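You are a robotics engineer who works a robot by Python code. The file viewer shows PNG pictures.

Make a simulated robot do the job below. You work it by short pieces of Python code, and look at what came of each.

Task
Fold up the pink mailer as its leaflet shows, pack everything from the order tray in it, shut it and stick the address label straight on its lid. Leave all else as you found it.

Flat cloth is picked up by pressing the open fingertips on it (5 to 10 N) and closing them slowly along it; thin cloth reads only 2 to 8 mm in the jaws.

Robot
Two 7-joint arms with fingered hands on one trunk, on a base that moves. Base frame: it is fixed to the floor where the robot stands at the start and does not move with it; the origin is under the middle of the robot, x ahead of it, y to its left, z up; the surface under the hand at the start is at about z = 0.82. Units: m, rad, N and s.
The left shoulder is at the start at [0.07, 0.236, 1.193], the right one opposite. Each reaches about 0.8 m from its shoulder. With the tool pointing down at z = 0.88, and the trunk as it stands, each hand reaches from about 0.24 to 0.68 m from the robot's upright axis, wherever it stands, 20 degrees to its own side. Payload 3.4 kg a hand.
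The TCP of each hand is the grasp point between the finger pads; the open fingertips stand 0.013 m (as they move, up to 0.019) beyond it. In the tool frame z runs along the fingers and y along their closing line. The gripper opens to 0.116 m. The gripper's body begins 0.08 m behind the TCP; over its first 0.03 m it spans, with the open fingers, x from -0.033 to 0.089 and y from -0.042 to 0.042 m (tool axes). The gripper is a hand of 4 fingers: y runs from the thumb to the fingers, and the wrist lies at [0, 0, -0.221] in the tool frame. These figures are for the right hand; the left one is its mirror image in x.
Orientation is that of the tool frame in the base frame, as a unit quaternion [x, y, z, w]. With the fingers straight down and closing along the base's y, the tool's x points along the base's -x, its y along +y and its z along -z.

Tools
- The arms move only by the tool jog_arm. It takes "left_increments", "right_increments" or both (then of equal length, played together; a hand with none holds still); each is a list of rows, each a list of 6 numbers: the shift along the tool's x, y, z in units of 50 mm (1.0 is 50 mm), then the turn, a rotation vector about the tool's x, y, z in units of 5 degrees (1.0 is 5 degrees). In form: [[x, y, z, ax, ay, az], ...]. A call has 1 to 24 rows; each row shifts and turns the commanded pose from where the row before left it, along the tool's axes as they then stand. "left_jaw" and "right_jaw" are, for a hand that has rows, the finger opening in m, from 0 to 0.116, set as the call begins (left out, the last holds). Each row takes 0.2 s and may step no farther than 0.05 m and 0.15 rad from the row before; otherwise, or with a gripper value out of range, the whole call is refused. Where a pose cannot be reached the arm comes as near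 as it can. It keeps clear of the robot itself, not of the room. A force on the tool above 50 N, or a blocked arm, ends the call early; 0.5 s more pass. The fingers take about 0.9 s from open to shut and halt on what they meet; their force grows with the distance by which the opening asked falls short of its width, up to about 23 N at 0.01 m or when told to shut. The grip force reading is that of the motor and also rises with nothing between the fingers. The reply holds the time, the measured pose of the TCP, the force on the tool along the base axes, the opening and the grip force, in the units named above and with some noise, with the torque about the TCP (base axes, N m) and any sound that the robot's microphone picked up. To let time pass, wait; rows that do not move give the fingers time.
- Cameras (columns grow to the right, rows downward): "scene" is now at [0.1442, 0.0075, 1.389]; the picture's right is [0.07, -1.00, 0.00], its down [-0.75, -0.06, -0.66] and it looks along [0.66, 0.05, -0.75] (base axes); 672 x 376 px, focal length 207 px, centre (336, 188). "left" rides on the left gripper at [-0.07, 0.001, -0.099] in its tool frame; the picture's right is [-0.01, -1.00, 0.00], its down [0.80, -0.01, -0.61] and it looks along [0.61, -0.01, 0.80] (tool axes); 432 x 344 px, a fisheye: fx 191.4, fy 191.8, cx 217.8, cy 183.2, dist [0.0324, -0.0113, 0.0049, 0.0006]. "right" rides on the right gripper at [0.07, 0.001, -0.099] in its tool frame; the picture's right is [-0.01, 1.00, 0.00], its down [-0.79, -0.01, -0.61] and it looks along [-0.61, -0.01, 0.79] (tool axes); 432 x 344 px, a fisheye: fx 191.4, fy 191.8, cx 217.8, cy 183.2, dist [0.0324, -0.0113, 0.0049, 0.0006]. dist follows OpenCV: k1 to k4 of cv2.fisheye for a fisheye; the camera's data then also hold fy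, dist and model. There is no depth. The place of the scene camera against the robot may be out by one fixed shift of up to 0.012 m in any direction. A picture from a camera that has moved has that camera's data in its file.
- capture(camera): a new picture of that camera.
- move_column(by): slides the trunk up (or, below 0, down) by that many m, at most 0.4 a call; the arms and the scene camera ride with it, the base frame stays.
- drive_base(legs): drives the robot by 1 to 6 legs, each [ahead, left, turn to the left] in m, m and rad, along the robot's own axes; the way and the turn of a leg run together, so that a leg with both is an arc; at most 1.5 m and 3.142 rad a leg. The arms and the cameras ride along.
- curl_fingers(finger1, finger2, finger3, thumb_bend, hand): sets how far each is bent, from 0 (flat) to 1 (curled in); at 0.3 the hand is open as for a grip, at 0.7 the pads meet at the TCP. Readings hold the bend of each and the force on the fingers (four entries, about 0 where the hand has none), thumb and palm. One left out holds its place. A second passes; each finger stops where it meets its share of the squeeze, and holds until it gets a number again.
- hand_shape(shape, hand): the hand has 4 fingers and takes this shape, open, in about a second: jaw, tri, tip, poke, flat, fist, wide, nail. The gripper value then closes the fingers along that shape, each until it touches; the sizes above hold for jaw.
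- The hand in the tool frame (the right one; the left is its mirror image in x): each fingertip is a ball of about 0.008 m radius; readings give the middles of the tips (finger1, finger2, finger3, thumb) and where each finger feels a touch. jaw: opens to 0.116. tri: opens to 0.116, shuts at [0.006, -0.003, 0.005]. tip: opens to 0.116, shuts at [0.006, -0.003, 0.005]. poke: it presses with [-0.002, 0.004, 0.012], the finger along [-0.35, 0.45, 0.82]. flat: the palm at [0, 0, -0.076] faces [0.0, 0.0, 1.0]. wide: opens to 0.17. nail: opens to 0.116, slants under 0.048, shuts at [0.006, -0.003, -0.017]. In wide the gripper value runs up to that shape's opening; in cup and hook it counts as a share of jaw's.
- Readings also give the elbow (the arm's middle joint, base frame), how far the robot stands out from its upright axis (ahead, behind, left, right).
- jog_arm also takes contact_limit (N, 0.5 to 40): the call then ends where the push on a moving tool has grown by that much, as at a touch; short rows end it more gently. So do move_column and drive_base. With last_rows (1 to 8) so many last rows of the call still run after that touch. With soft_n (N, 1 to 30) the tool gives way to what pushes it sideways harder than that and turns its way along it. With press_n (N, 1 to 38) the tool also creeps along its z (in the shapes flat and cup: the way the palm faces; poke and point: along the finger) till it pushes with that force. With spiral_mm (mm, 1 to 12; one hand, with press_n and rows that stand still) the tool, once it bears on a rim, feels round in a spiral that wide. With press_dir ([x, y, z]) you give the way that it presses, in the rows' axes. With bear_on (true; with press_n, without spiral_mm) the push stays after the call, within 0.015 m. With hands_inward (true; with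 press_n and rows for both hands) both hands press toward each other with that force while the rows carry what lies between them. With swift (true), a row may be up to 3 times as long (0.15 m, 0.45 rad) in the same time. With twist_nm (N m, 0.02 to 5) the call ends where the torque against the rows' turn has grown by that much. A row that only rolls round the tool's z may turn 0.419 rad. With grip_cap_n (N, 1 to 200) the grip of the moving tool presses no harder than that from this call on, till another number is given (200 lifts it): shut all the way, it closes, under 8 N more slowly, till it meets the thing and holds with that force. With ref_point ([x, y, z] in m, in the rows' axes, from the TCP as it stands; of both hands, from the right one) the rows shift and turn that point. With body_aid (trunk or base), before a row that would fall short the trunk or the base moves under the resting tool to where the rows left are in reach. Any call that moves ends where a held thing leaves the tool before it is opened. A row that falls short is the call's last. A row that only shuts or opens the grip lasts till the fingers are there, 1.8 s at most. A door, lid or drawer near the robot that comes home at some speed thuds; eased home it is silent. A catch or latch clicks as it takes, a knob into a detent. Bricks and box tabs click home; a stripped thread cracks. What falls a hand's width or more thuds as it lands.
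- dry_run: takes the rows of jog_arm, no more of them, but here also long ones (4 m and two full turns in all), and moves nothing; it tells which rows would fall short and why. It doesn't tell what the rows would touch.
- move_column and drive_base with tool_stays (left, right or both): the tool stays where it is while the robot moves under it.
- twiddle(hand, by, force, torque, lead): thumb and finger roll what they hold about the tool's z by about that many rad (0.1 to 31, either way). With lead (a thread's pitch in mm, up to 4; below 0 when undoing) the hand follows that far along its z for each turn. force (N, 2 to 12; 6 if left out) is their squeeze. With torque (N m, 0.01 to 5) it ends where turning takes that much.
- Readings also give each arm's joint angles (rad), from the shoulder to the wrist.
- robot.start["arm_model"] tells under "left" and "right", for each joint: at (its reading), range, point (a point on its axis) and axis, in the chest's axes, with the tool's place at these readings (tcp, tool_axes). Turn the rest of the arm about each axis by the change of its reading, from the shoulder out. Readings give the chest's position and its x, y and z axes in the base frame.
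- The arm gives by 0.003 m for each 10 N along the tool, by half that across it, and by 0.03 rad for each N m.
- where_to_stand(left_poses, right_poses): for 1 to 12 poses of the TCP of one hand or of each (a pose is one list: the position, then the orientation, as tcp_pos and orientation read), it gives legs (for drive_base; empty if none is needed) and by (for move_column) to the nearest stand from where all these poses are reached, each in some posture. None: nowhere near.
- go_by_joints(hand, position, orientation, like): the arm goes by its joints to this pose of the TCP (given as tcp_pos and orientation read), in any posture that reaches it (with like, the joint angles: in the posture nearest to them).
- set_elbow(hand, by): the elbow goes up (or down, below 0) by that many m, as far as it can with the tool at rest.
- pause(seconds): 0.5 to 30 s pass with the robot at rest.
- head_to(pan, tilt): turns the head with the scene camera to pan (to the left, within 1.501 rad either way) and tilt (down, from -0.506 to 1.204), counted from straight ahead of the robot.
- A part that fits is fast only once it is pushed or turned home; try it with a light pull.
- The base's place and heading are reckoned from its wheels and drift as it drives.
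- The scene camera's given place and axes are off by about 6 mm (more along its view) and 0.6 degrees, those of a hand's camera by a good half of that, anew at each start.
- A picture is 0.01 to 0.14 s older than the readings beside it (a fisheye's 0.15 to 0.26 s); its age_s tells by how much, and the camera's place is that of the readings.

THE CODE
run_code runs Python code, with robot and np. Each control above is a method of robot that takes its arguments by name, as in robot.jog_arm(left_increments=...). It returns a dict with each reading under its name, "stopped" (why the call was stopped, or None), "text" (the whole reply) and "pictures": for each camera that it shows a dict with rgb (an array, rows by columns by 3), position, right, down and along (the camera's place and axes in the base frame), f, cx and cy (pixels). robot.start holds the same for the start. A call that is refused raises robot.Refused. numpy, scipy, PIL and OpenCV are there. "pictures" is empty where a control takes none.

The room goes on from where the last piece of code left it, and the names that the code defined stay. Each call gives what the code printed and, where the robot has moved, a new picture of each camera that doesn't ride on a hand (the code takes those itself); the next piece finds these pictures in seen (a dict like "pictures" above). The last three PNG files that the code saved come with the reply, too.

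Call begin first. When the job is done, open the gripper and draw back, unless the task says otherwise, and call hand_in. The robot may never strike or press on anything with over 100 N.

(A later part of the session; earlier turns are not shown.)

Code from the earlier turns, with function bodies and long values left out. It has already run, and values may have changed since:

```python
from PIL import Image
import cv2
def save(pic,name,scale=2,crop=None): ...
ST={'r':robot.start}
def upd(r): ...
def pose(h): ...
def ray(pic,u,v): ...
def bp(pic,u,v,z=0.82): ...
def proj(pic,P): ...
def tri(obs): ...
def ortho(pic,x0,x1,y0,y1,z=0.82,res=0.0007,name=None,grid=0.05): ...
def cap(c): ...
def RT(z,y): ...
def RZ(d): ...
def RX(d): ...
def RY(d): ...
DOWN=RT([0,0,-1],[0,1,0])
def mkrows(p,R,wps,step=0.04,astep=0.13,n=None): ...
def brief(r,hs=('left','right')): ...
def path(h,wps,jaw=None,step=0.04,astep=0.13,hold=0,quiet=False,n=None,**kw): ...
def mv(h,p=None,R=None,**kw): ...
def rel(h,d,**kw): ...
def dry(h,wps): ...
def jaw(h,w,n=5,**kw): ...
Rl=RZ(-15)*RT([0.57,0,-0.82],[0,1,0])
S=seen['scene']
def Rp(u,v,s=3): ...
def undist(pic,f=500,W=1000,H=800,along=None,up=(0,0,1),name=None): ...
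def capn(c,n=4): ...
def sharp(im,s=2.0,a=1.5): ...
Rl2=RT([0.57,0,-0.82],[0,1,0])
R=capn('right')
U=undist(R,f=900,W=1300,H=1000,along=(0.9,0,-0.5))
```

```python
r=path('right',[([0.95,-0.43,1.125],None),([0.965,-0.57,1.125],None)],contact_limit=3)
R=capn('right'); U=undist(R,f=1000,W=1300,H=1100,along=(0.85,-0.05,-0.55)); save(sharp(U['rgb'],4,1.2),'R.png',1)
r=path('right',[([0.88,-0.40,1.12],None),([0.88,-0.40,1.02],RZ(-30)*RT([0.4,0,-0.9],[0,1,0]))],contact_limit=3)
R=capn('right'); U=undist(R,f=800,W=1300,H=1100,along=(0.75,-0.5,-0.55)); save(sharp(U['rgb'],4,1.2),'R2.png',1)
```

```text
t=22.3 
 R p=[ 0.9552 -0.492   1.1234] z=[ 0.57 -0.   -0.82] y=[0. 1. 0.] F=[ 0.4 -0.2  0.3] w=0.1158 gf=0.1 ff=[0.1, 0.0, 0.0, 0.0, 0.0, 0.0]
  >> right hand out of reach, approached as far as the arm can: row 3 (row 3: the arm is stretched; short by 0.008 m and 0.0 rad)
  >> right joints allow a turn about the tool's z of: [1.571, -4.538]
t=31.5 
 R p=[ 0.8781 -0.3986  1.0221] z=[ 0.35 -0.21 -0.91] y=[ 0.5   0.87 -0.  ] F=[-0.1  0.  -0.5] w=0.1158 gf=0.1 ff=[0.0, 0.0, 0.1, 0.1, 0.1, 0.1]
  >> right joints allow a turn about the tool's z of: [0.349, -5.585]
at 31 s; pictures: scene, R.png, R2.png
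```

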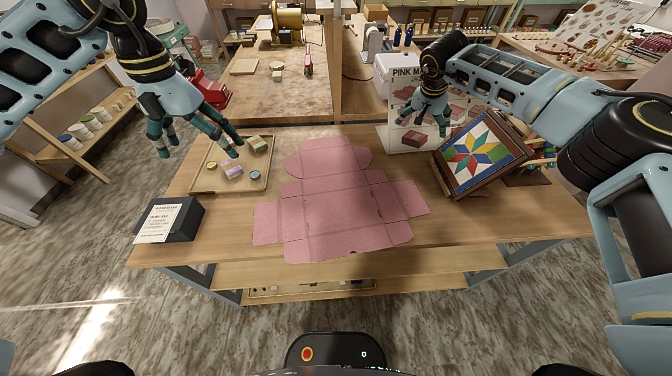

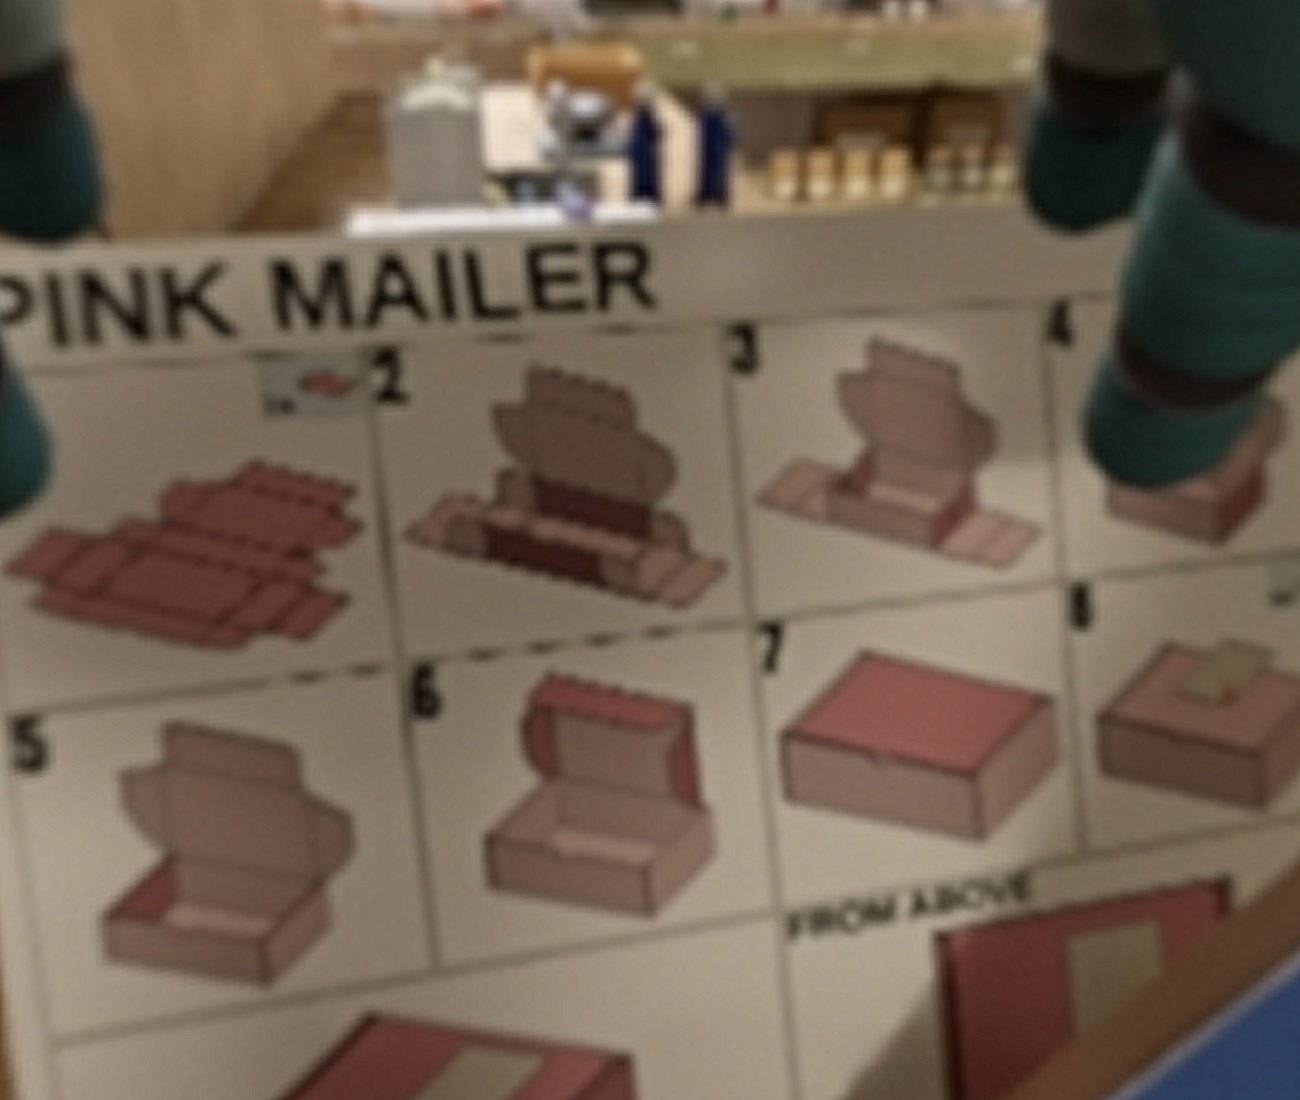

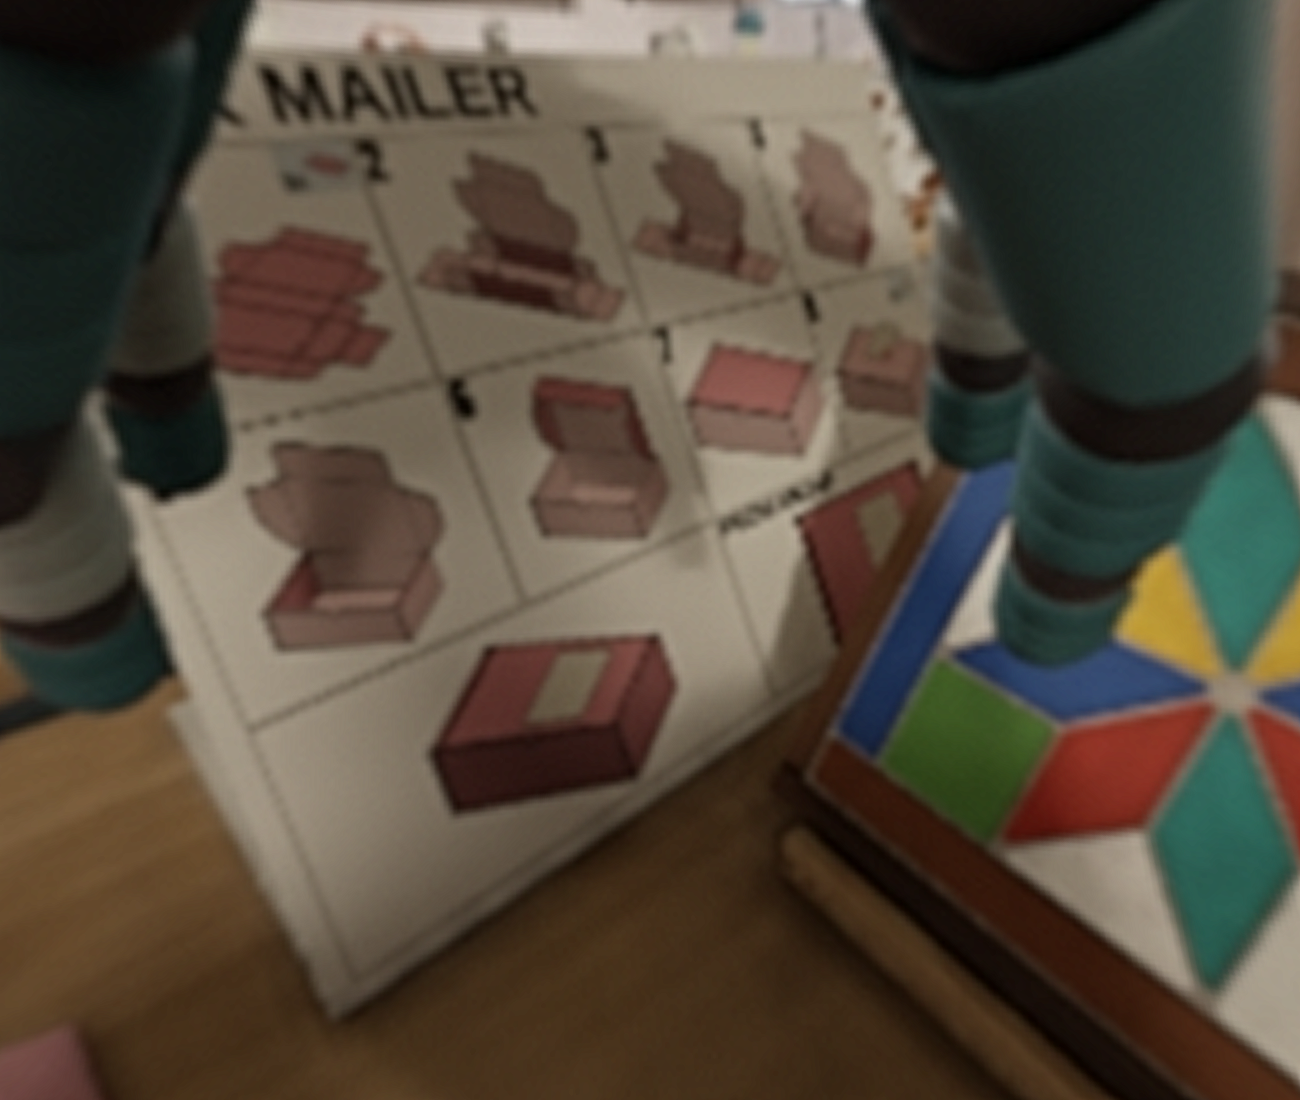

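```python
r=path('right',[([0.78,-0.42,1.10],None),([0.60,-0.50,1.10],DOWN)])
Rlook=RT([0.6,0,-0.8],[0,1,0])
r=path('left',[([0.68,-0.14,1.06],Rlook)])
L1=capn('left'); save(L1,'L.png',3)
S1=capn('scene')
ortho(L1,0.5,1.12,-0.5,0.2,z=0.822,res=0.0006,name='O.png');
```

```text
t=34.0 
 R p=[ 0.5989 -0.5006  1.0975] z=[ 0.  0. -1.] y=[-0.  1.  0.] F=[-0.3 -0.1 -0.8] w=0.1158 gf=0.1 ff=[0.0, 0.1, 0.0, 0.1, 0.1, 0.0]
  >> right joints allow a turn about the tool's z of: [0.698, -5.061]
t=36.6 
 L p=[ 0.6791 -0.1392  1.0593] z=[ 0.6  0.  -0.8] y=[-0.  1.  0.] F=[-0.3 -0.5  0.2] w=0.1161 gf=0.1 ff=[0.0, 0.0, 0.0, 0.0, 0.0, 0.1]
  >> left joints allow a turn about the tool's z of: [3.142, -3.316]
at 37 s; pictures: scene, L.png, O.png
```

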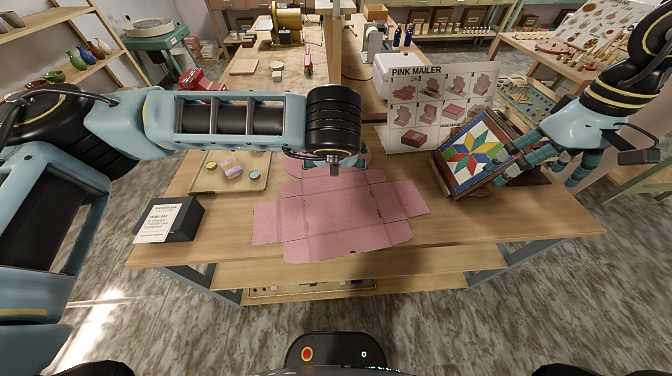

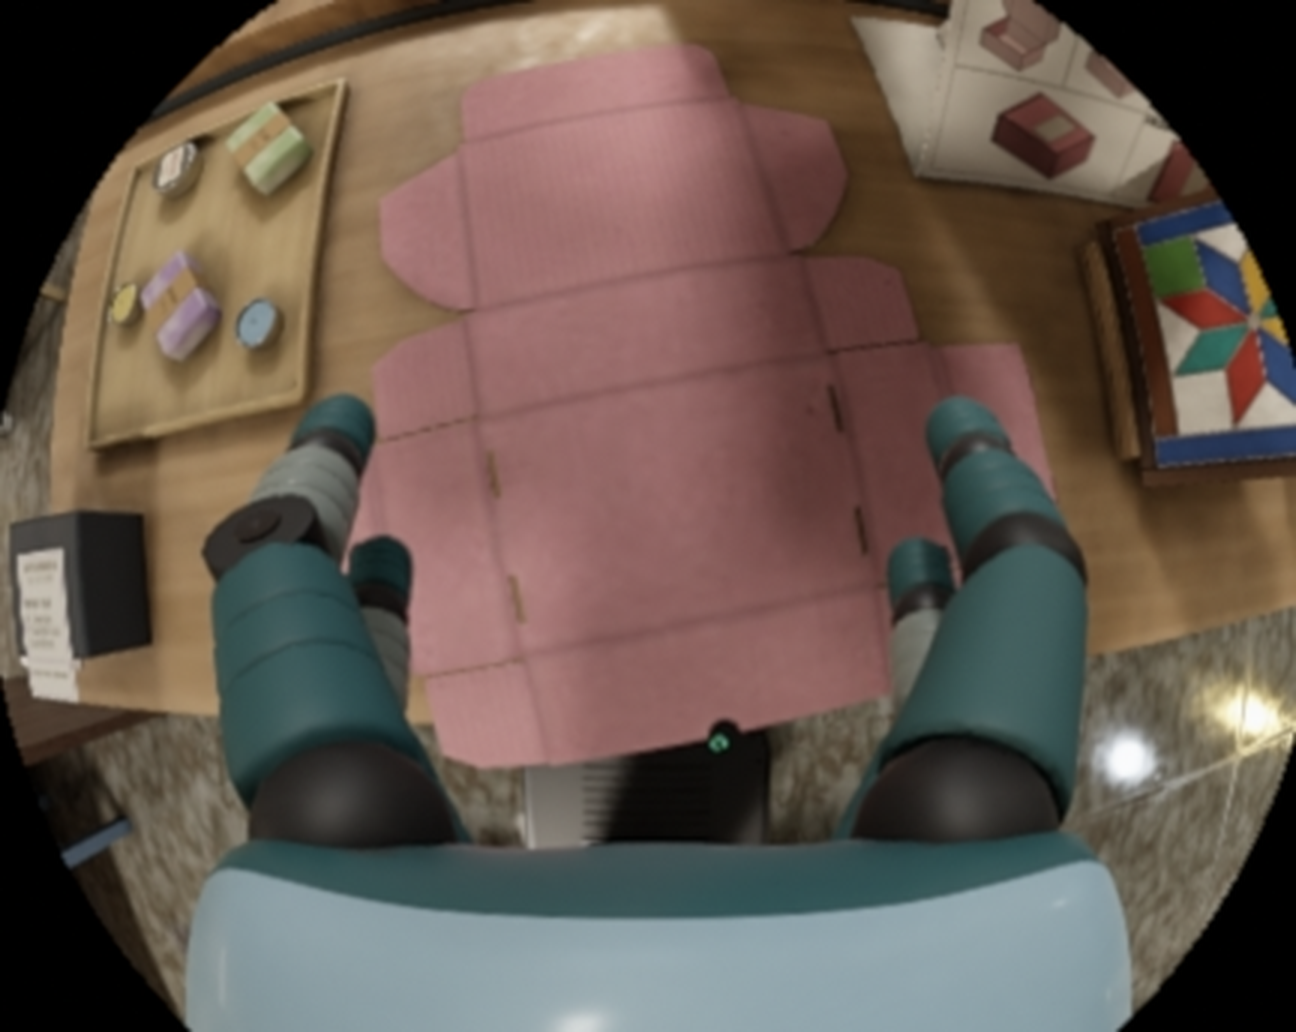

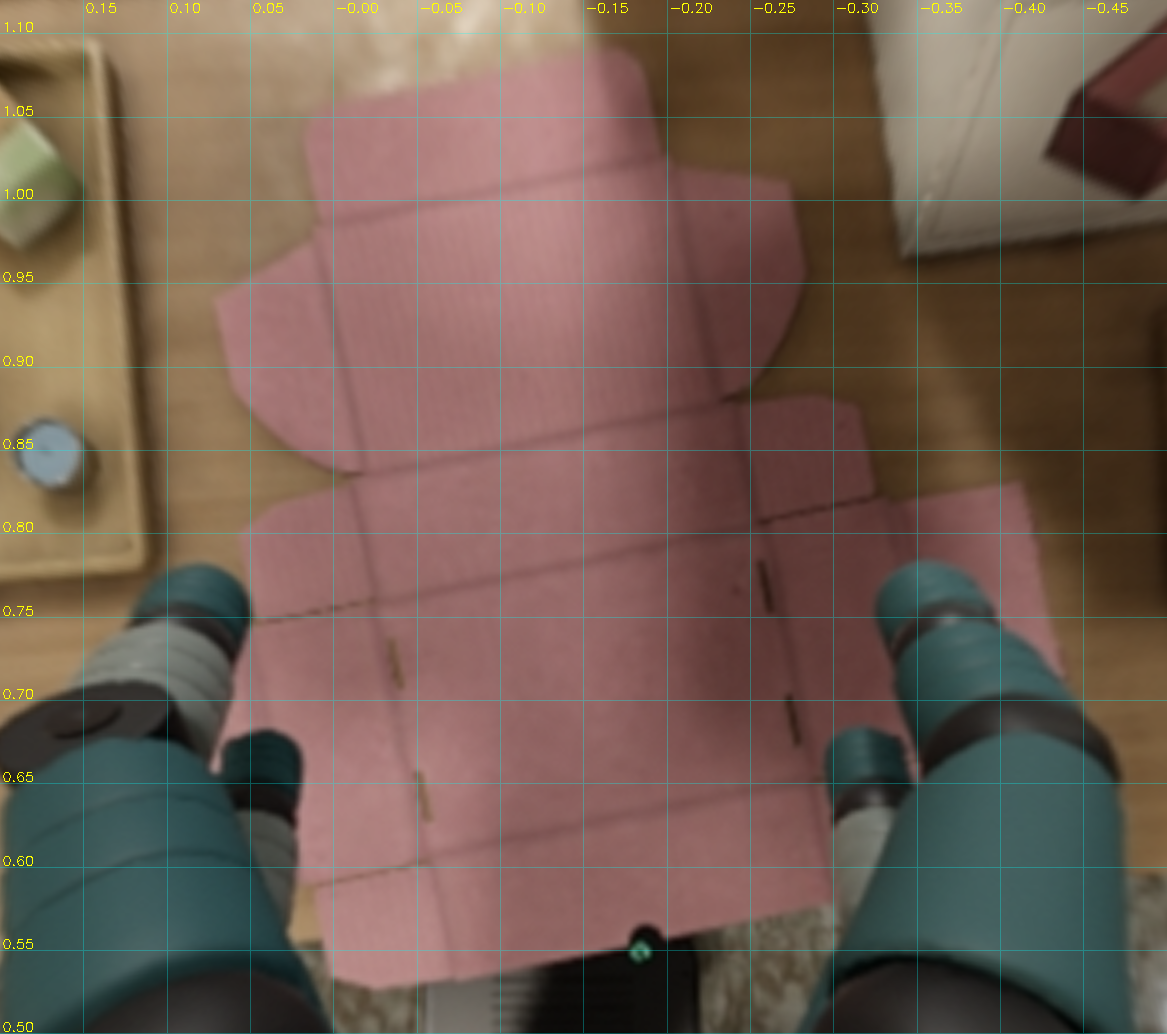

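```python
r=path('left',[([0.64,0.05,1.0],RZ(60)*DOWN),([0.64,0.10,0.93],RZ(101)*DOWN)])
L2=capn('left'); save(L2,'L.png',3)
r=path('left',[([0.645,0.10,0.86],RZ(101)*DOWN)],contact_limit=2)
L3=capn('left'); save(L3,'L2.png',3)
```

```text
t=40.4 
 L p=[0.6411 0.0997 0.93  ] z=[-0.01 -0.01 -1.  ] y=[-0.98 -0.19  0.01] F=[-0.1 -0.5 -0.1] w=0.1161 gf=0.2 ff=[0.1, 0.0, 0.1, 0.0, 0.0, 0.0]
  >> left joints allow a turn about the tool's z of: [4.014, -1.92]
t=43.8 
 L p=[0.6442 0.1008 0.8601] z=[ 0.  0. -1.] y=[-0.98 -0.19 -0.  ] F=[ 0.  -0.7  0.9] w=0.1161 gf=0.1 ff=[0.1, 0.0, 0.0, 0.0, 0.1, 0.1]
  >> left joints allow a turn about the tool's z of: [4.014, -1.92]
at 44 s; pictures: scene, L.png, L2.png
```

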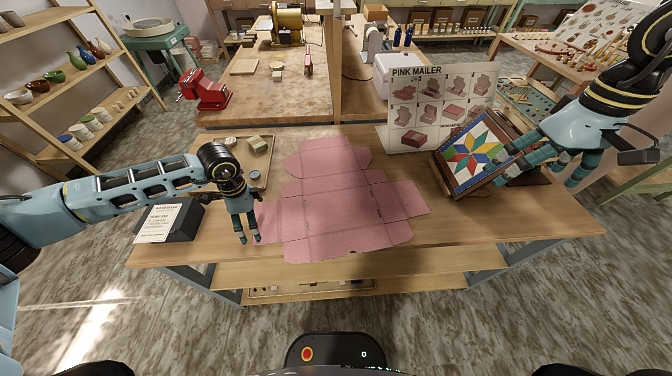

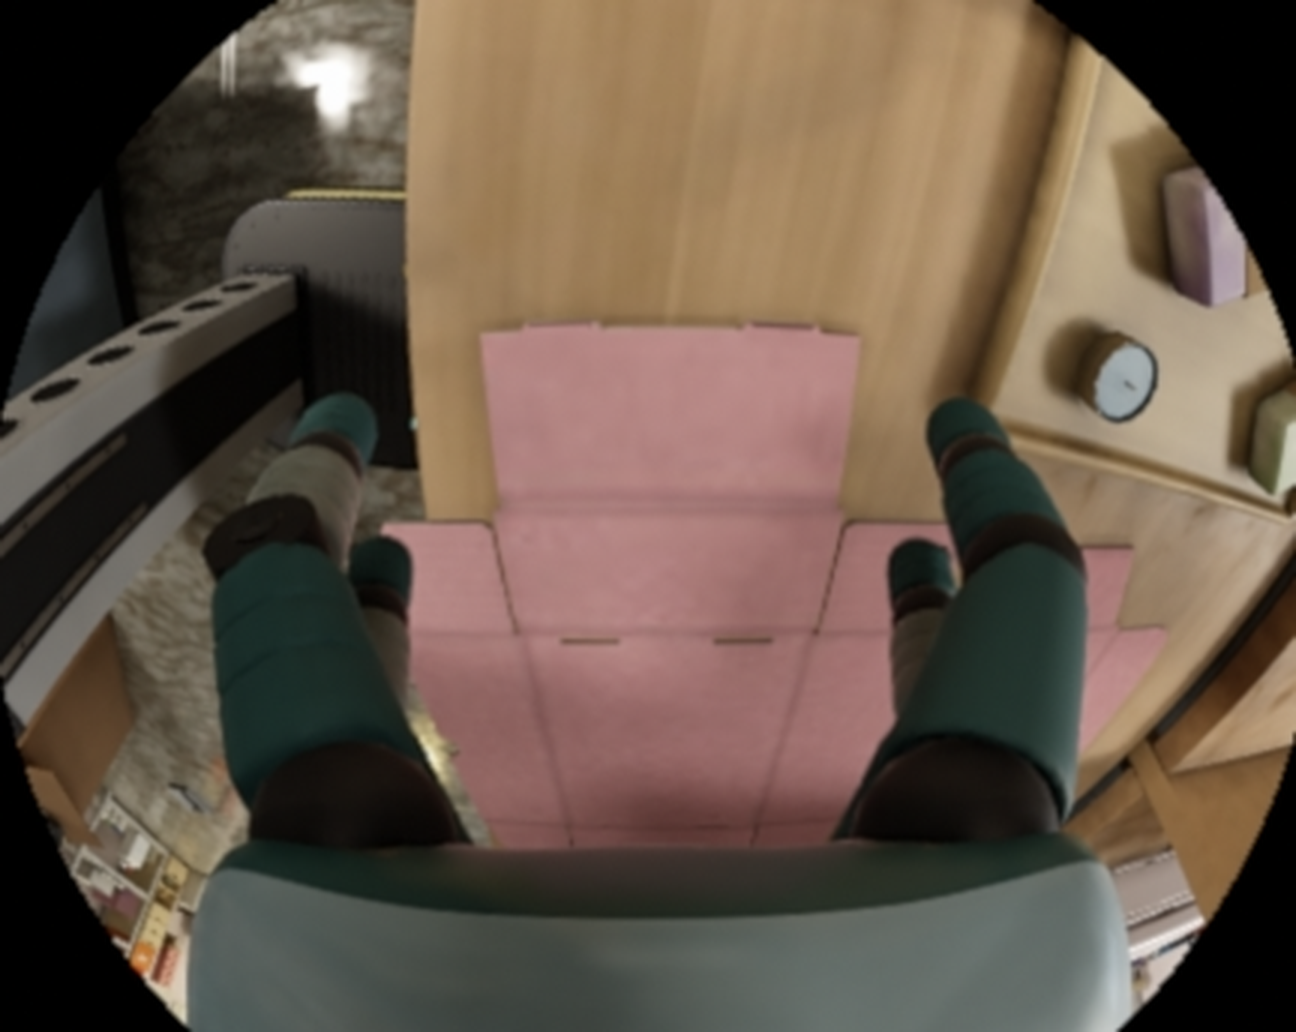

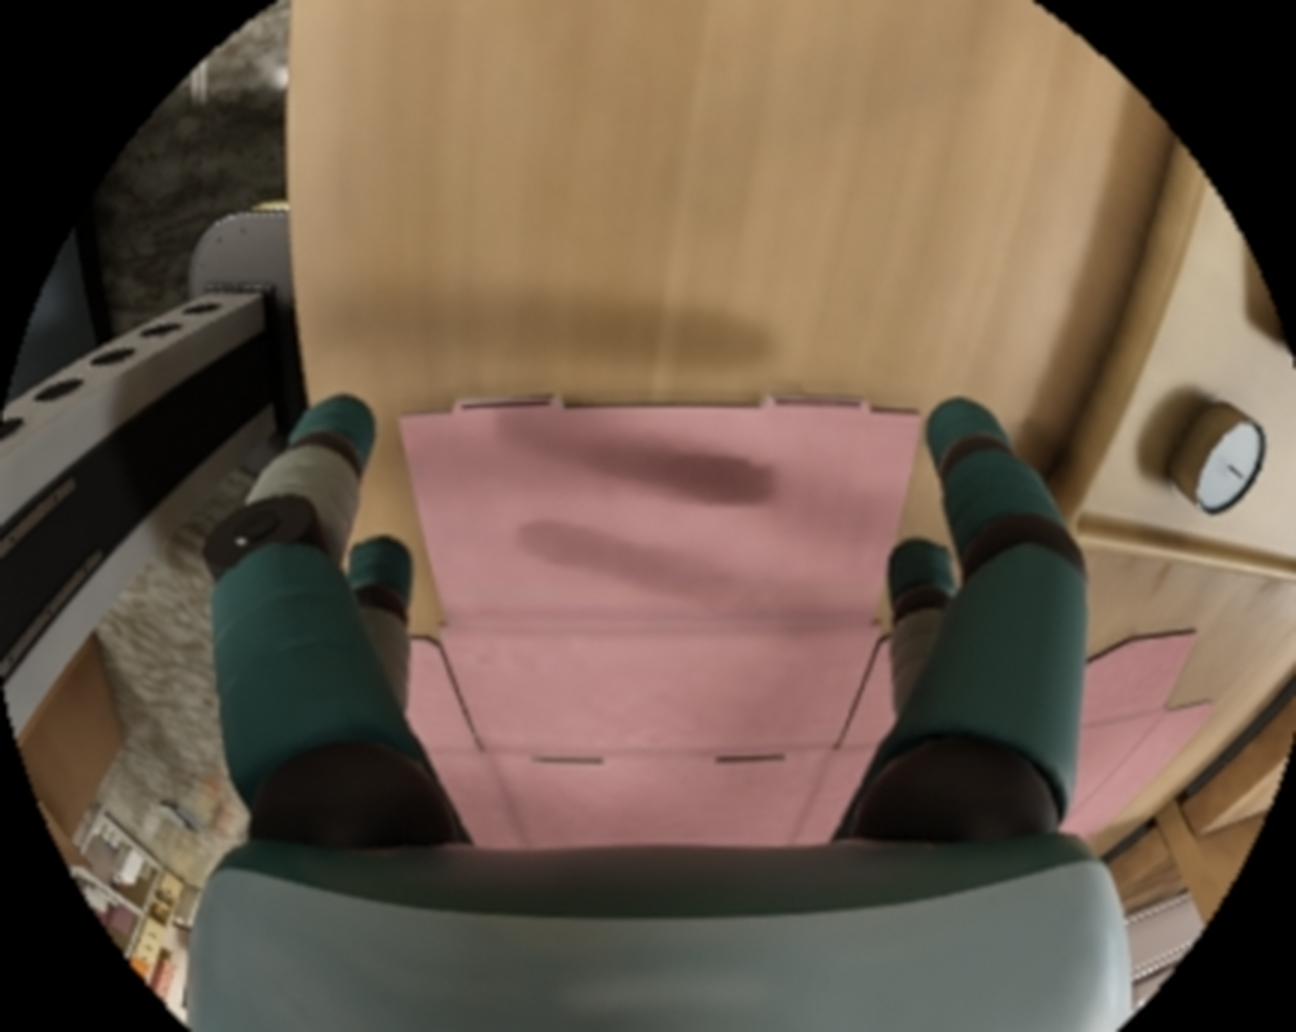

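```python
def P3(u,v,s=3): return ((u+0.5)/s-0.5,(v+0.5)/s-0.5)
for nm,a,b in [('flap FL',(481,333),(400,417)),('flap BL',(860,336),(921,412)),('spine F',(497,513),(443,629)),('spine B',(842,511),(878,626)),('base FL',(517,634),(484,750)),('base BL',(816,634),(837,747))]:
    p,e=tri([(L2,*P3(*a)),(L3,*P3(*b))]); print(nm,p,np.round(e,4), bp(L2,*P3(*a),0.822), bp(L3,*P3(*b),0.822))
r=path('left',[([0.655,0.20,0.86],None)])
r=path('left',[([0.655,0.20,0.80],None)],contact_limit=3,step=0.005)
print(r['left_fingertips'])
r=upd(robot.pause(seconds=0.5)); brief(r,('left',)); print(r['left_fingertips'])
r=rel('left',[0,0,0.03])
```

```text
flap FL [0.5758 0.1016 0.8298] [0.0011 0.0011] [0.573  0.0997 0.822 ] [0.5734 0.0969 0.822 ]
flap BL [0.709  0.1287 0.8284] [0.0004 0.0004] [0.7119 0.1277 0.822 ] [0.7128 0.1264 0.822 ]
spine F [0.5853 0.0222 0.8265] [0.0004 0.0004] [0.584  0.0191 0.822 ] [0.5841 0.0172 0.822 ]
spine B [0.7291 0.0554 0.8299] [0.0005 0.0005] [0.7336 0.0511 0.822 ] [0.7348 0.0482 0.822 ]
base FL [ 0.5978 -0.0533  0.8248] [0.0008 0.0008] [ 0.5966 -0.0562  0.822 ] [ 0.5979 -0.0581  0.822 ]
base BL [ 0.7489 -0.0214  0.8254] [0.0001 0.0001] [ 0.7508 -0.0246  0.822 ] [ 0.7519 -0.0261  0.822 ]
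t=44.9 
 L p=[0.6565 0.1997 0.8587] z=[-0.  0. -1.] y=[-0.98 -0.2   0.  ] F=[-0.6 -0.8 -0.2] w=0.1161 gf=0.0 ff=[0.0, 0.0, 0.0, 0.0, 0.0, 0.1]
  >> left joints allow a turn about the tool's z of: [3.665, -2.094]
t=47.0 STOPPED: stopped in row 8 (left hand): the force on the tool changed by as much as was asked; the commanded pose now lies on the row's line, as far along as the tool got 
 L p=[0.654  0.1997 0.8319] z=[-0.  0. -1.] y=[-0.98 -0.2  -0.  ] F=[ 0.3 -0.3  1.7] w=0.1162 gf=0.0 ff=[0.3, 0.2, 0.0, 0.0, 0.1, 0.0]
  >> left joints allow a turn about the tool's z of: [3.665, -2.269]
  >> stopped in row 8 (left hand): the force on the tool changed by as much as was asked; the commanded pose now lies on the row's line, as far along as the tool got
[[-0.0179, 0.0663, 0.0033], [0.0196, 0.0664, 0.0035], [0.0189, -0.0663, 0.0051], [-0.0195, -0.0655, 0.0046]]
t=47.5 
 L p=[0.6539 0.1997 0.8319] z=[-0.  0. -1.] y=[-0.98 -0.2  -0.  ] F=[ 0.9 -0.1  0. ] w=0.1162 gf=0.0 ff=[0.2, 0.3, 0.2, 0.0, 0.1, 0.0]
[[-0.0179, 0.0663, 0.0033], [0.0189, 0.0662, 0.0041], [0.0189, -0.0663, 0.0051], [-0.0195, -0.0655, 0.0046]]
t=48.3 
 L p=[0.6551 0.1997 0.8632] z=[ 0.  0. -1.] y=[-0.98 -0.19 -0.  ] F=[ 1.3  0.  -0.4] w=0.1162 gf=0.0 ff=[0.1, 0.1, 0.0, 0.0, 0.0, 0.0]
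  >> left joints allow a turn about the tool's z of: [3.665, -2.094]
at 48 s; pictures: scene
```

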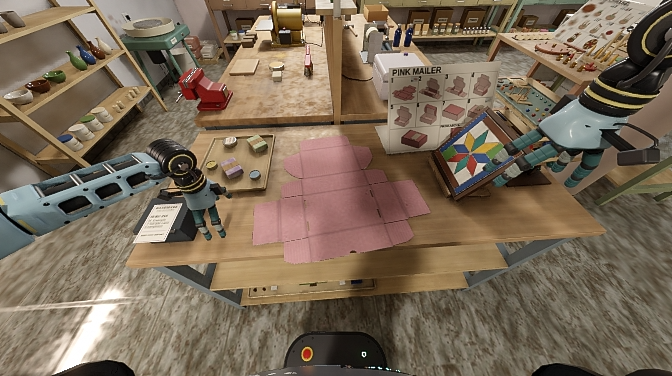

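```python
r=path('left',[([0.64,0.12,1.0],None),([0.62,0.2,1.05],RZ(60)*DOWN)])
# right hand in front of the scene camera, seen along its tool x
Sc=cap('scene'); c=np.array(Sc['position']); print(c,Sc['along'])
Rv=RT([0.3,0.6,-0.5],[-0.5,0.6,0.4])
Rv=RT([0.66,0,-0.75],[0,1,0])
pv=np.array([0.62,-0.16,1.12])
dry('right',[(pv,DOWN)])
r=mv('right',pv,DOWN)
r=upd(robot.head_to(pan=0,tilt=0.6))
ims=[]
def shot(lbl):
    S=cap('scene'); u,v=proj(S,pose('right')[0]+[0,0,0.05]).astype(int)
    im=np.array(Image.fromarray(S['rgb']).crop((u-70,v-70,u+70,v+70)).resize((420,420),Image.LANCZOS)); cv2.putText(im,lbl,(5,20),0,0.7,(255,255,0),2); ims.append(im)
    print(lbl,ST['r']['right_fingertips'],ST['r']['right_bend'])
shot('jaw')
upd(robot.jog_arm(right_increments=[[0]*6]*5,right_jaw=0.0)); shot('jaw0')
for sh in ['nail','poke','flat','fist','wide']:
    upd(robot.hand_shape(shape=sh,hand='right')); shot(sh)
    if sh=='nail':
        for w in (0.046,0.0):
            upd(robot.jog_arm(right_increments=[[0]*6]*5,right_jaw=w)); shot('nail%.3f'%w)
upd(robot.hand_shape(shape='jaw',hand='right'))
Image.fromarray(np.vstack([np.hstack(ims[i:i+3]) for i in (0,3,6)])).save('H.png')
```

```text
t=50.7 
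 L p=[0.6201 0.2011 1.049 ] z=[ 0.  0. -1.] y=[-0.86  0.5   0.  ] F=[-1.   0.9  0.4] w=0.1162 gf=0.0 ff=[0.0, 0.0, 0.1, 0.1, 0.0, 0.0]
  >> left joints allow a turn about the tool's z of: [3.142, -2.793]
[ 0.3387 -0.1393  1.3843] [ 0.6188 -0.0024 -0.7856]
every row is in reach
right fingertips at the last pose, as now bent (base frame): [[0.602, -0.094, 1.116], [0.64, -0.094, 1.116], [0.64, -0.226, 1.116], [0.602, -0.226, 1.116]]
t=53.1 
 R p=[ 0.6201 -0.1603  1.1219] z=[-0.  0. -1.] y=[0.01 1.   0.  ] F=[-0.4 -0.5  0.1] w=0.1158 gf=0.0 ff=[0.1, 0.0, 0.0, 0.0, 0.0, 0.0]
  >> right joints allow a turn about the tool's z of: [0.175, -5.934]
jaw [[0.0199, 0.0656, 0.005], [-0.0188, 0.0664, 0.0057], [-0.0186, -0.0656, 0.0052], [0.0185, -0.0655, 0.0038]] [0.3, 0.3, 0.3, 0.3]
jaw0 [[0.0188, 0.0068, 0.0042], [-0.0183, 0.0055, 0.0043], [-0.0191, -0.0042, 0.0036], [0.0194, -0.0031, 0.0042]] [0.71, 0.71, 0.72, 0.7]
nail [[0.0191, 0.0561, 0.0063], [-0.0185, 0.0566, 0.007], [-0.0186, -0.0559, 0.0081], [0.0195, -0.0644, 0.0055]] [0.36, 0.36, 0.37, 0.3]
nail0.046 [[0.018, 0.0281, -0.0144], [-0.0194, 0.0283, -0.0138], [-0.0189, -0.028, -0.014], [0.0189, -0.0284, -0.0138]] [0.59, 0.58, 0.59, 0.48]
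nail0.000 [[0.0192, 0.0065, -0.0181], [-0.0188, 0.0057, -0.0185], [-0.0188, -0.0048, -0.0193], [0.0194, -0.0021, -0.0185]] [0.76, 0.77, 0.77, 0.57]
poke [[0.0193, 0.012, -0.0178], [-0.0189, 0.0123, -0.0193], [-0.0195, -0.012, -0.0189], [0.002, 0.0021, 0.0061]] [0.73, 0.73, 0.73, 0.22]
flat [[0.0188, 0.0189, 0.014], [-0.0189, 0.0106, 0.0129], [-0.0185, -0.0109, 0.0131], [0.0098, 0.0176, 0.0021]] [0.59, 0.64, 0.64, 0.0]
fist [[0.0189, -0.0136, 0.0025], [-0.0184, 0.0049, 0.0111], [-0.0192, -0.0038, 0.0099], [0.0077, -0.0014, 0.0063]] [0.79, 0.69, 0.7, 0.7]
wide [[0.0188, 0.0662, 0.0052], [-0.0193, 0.073, 0.0026], [-0.019, -0.066, 0.0073], [0.0172, -0.089, -0.009]] [0.28, 0.22, 0.31, 0.02]
at 72 s; pictures: scene, H.png
```

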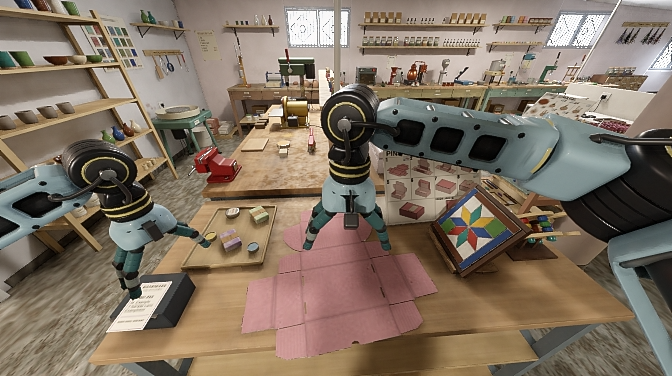

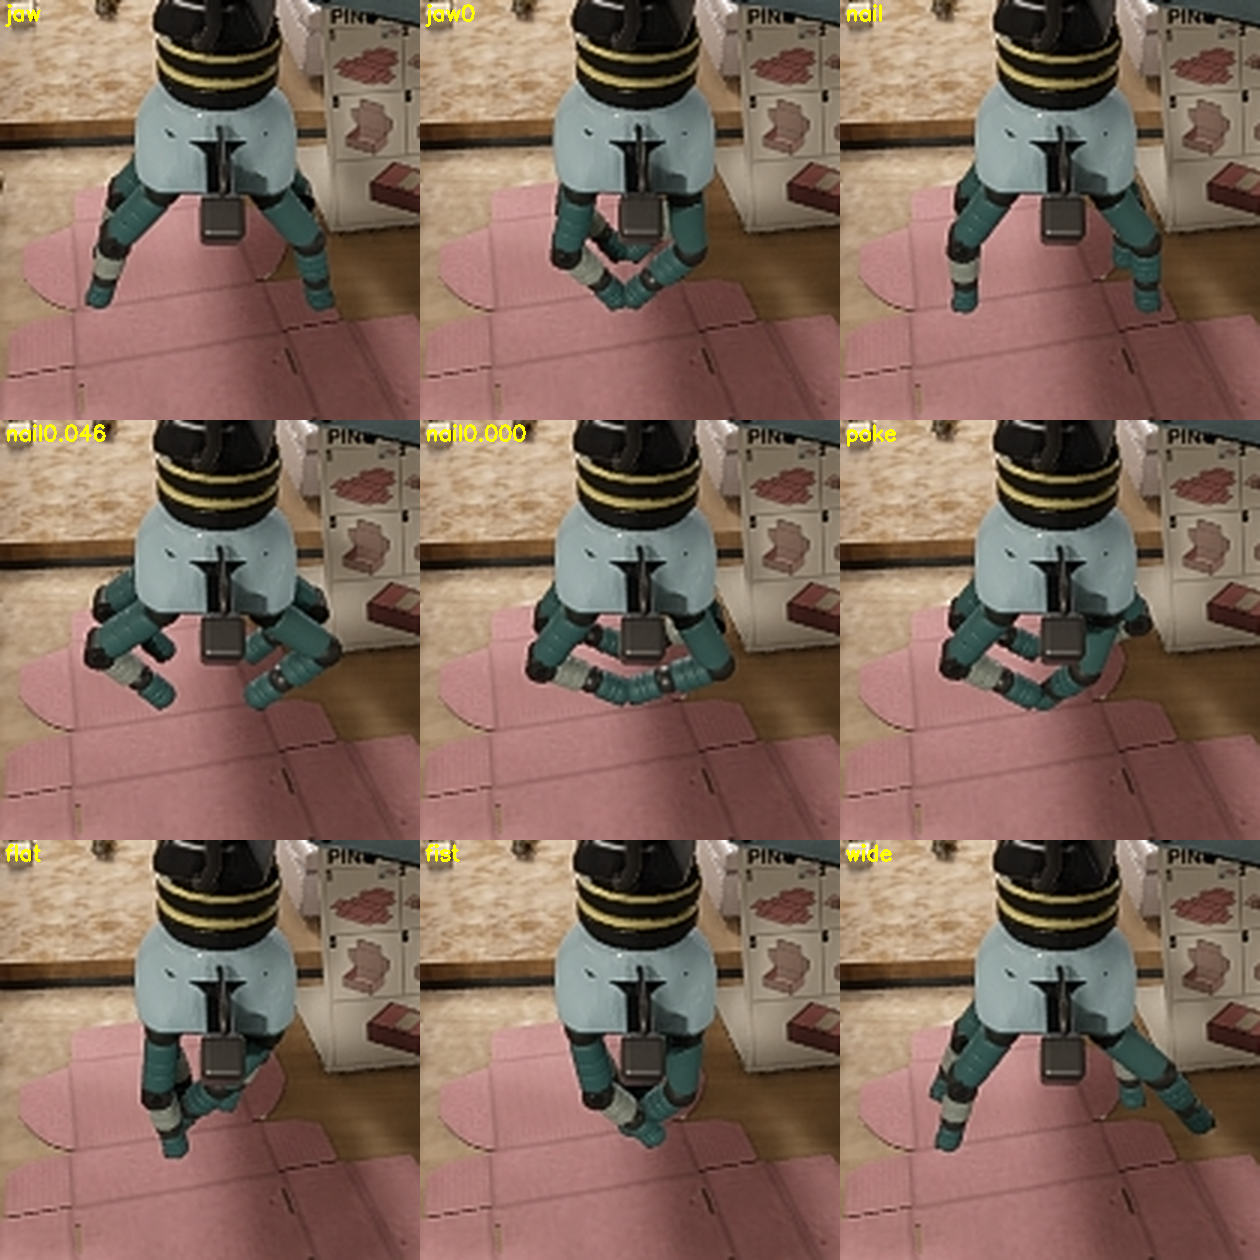

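```python
r=upd(robot.head_to(pan=0,tilt=0.95))
r=mv('right',[0.58,-0.50,1.10],DOWN,quiet=True)
def capx(h,n=3):
    upd(robot.pause(seconds=0.5))
    p=capn(h,n); p['tcp'],p['R']=pose(h); p['cam']=h; return p
views=[]
for P,Q in [([0.68,-0.02,0.97],RZ(100)*RT([0.2,0,-0.98],[0,1,0])),([0.72,-0.08,1.0],RZ(50)*RT([0.3,0,-0.95],[0,1,0])),([0.73,-0.15,0.99],RZ(0)*RT([0.3,0,-0.95],[0,1,0])),([0.70,-0.17,1.0],RZ(-50)*RT([0.3,0,-0.95],[0,1,0])),([0.66,-0.17,0.98],RZ(-90)*RT([0.3,0,-0.95],[0,1,0])),([0.68,-0.10,1.0],RZ(0)*DOWN),([0.62,-0.08,0.98],RZ(150)*DOWN)]:
    r=mv('left',P,Q,quiet=True); 
    if 'out of reach' in r['text']: brief(r,('left',))
    views.append(capx('left'))
r=path('left',[([0.60,0.22,1.05],RZ(60)*DOWN)])
ims=[ortho(v,0.5,1.0,-0.48,0.18,z=0.8215,res=0.0015,grid=0.1) for v in views]
ims.append(ims[0]*0);ims.append(ims[0]*0)
Image.fromarray(np.vstack([np.hstack(ims[i:i+3]) for i in (0,3,6)])).save('H.png')
```

```text
t=100.9 
 L p=[0.5985 0.2198 1.0477] z=[-0.  0. -1.] y=[-0.87  0.5   0.  ] F=[0.  0.2 0.4] w=0.1162 gf=0.0 ff=[0.0, 0.0, 0.0, 0.1, 0.0, 0.0]
  >> left joints allow a turn about the tool's z of: [2.967, -2.793]
at 101 s; pictures: scene, H.png
```

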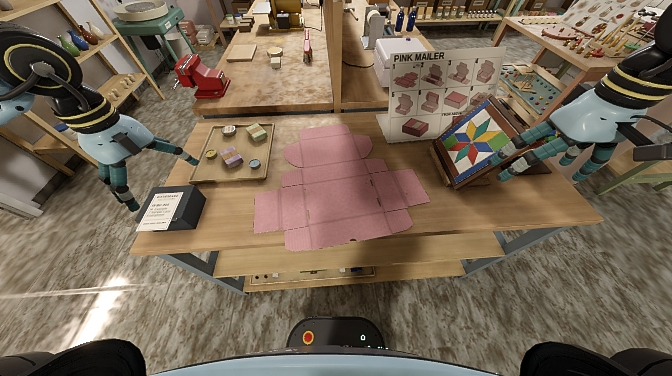

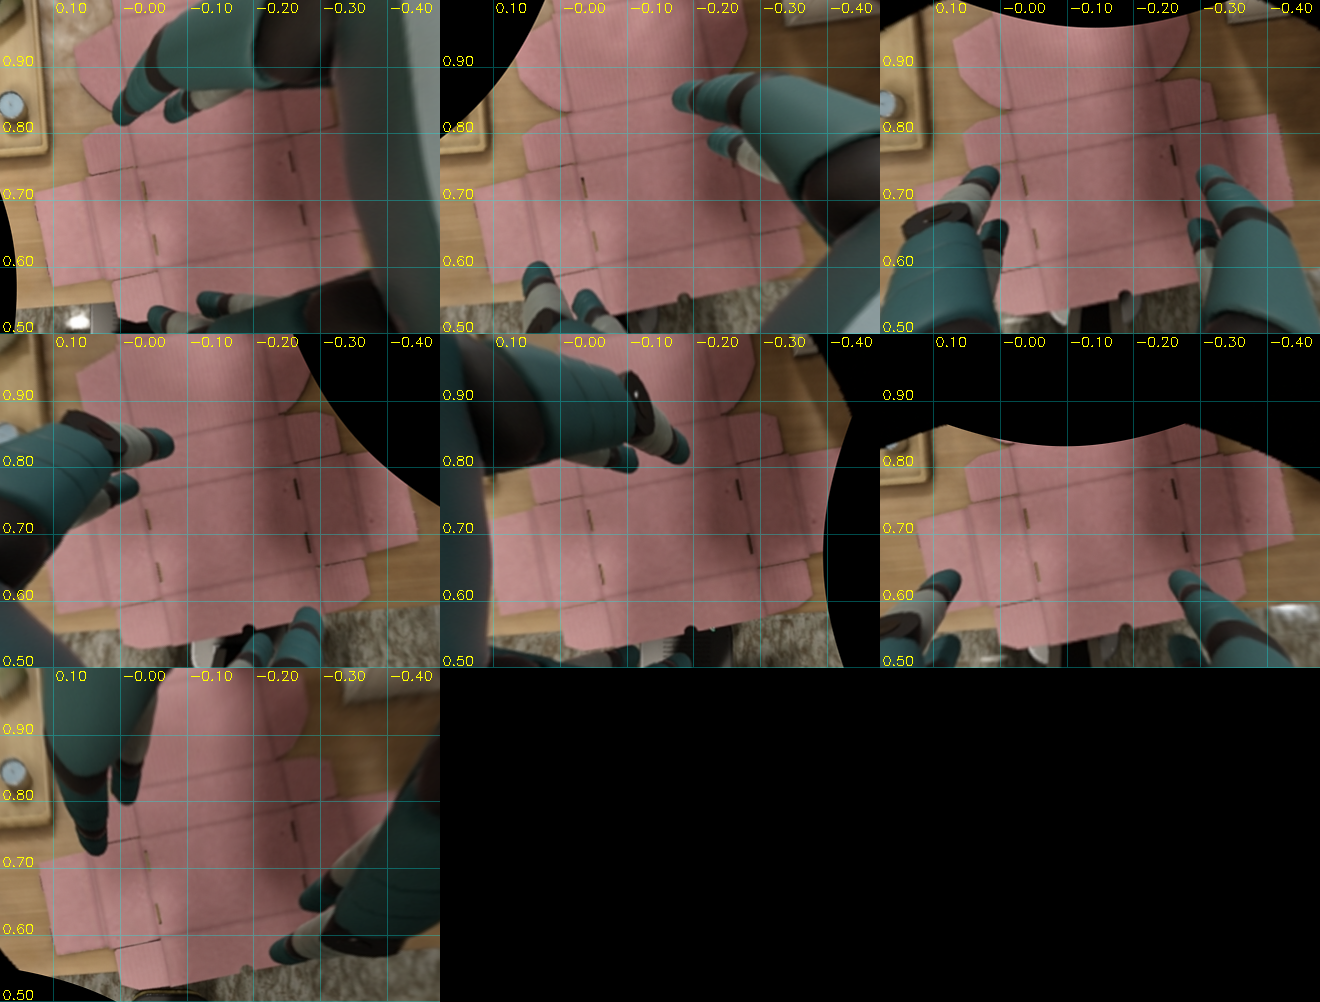

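```python
viewsR=[]
for P,Q in [([0.70,-0.22,1.0],RZ(0)*DOWN),([0.62,-0.17,0.99],RZ(0)*RT([-0.2,0,-0.98],[0,1,0])),([0.68,-0.25,0.98],RZ(50)*RT([-0.25,0,-0.95],[0,1,0])),([0.68,-0.25,0.97],RZ(100)*RT([-0.25,0,-0.95],[0,1,0])),([0.74,-0.2,0.99],RZ(150)*RT([-0.25,0,-0.95],[0,1,0])),([0.76,-0.16,0.98],RZ(190)*RT([-0.2,0,-0.95],[0,1,0]))]:
    r=mv('right',P,Q,quiet=True); 
    if 'out of reach' in r['text']: brief(r,('right',))
    viewsR.append(capx('right'))
r=path('right',[([0.65,-0.35,1.05],RZ(120)*DOWN),([0.56,-0.50,1.08],RZ(100)*DOWN)])
Sv=capn('scene')
ims=[ortho(v,0.5,1.0,-0.48,0.18,z=0.8215,res=0.0015,grid=0.1) for v in viewsR+[Sv]]
ims.append(ims[0]*0);ims.append(ims[0]*0)
Image.fromarray(np.vstack([np.hstack(ims[i:i+3]) for i in (0,3,6)])).save('H.png')
```

```text
t=120.0 
 R p=[ 0.5601 -0.5013  1.0779] z=[-0.    0.01 -1.  ] y=[-0.98 -0.18 -0.  ] F=[ 0.   0.1 -0.4] w=0.1163 gf=0.0 ff=[0.1, 0.0, 0.0, 0.0, 0.1, 0.0]
  >> right joints allow a turn about the tool's z of: [2.443, -3.316]
at 120 s; pictures: scene, H.png
```

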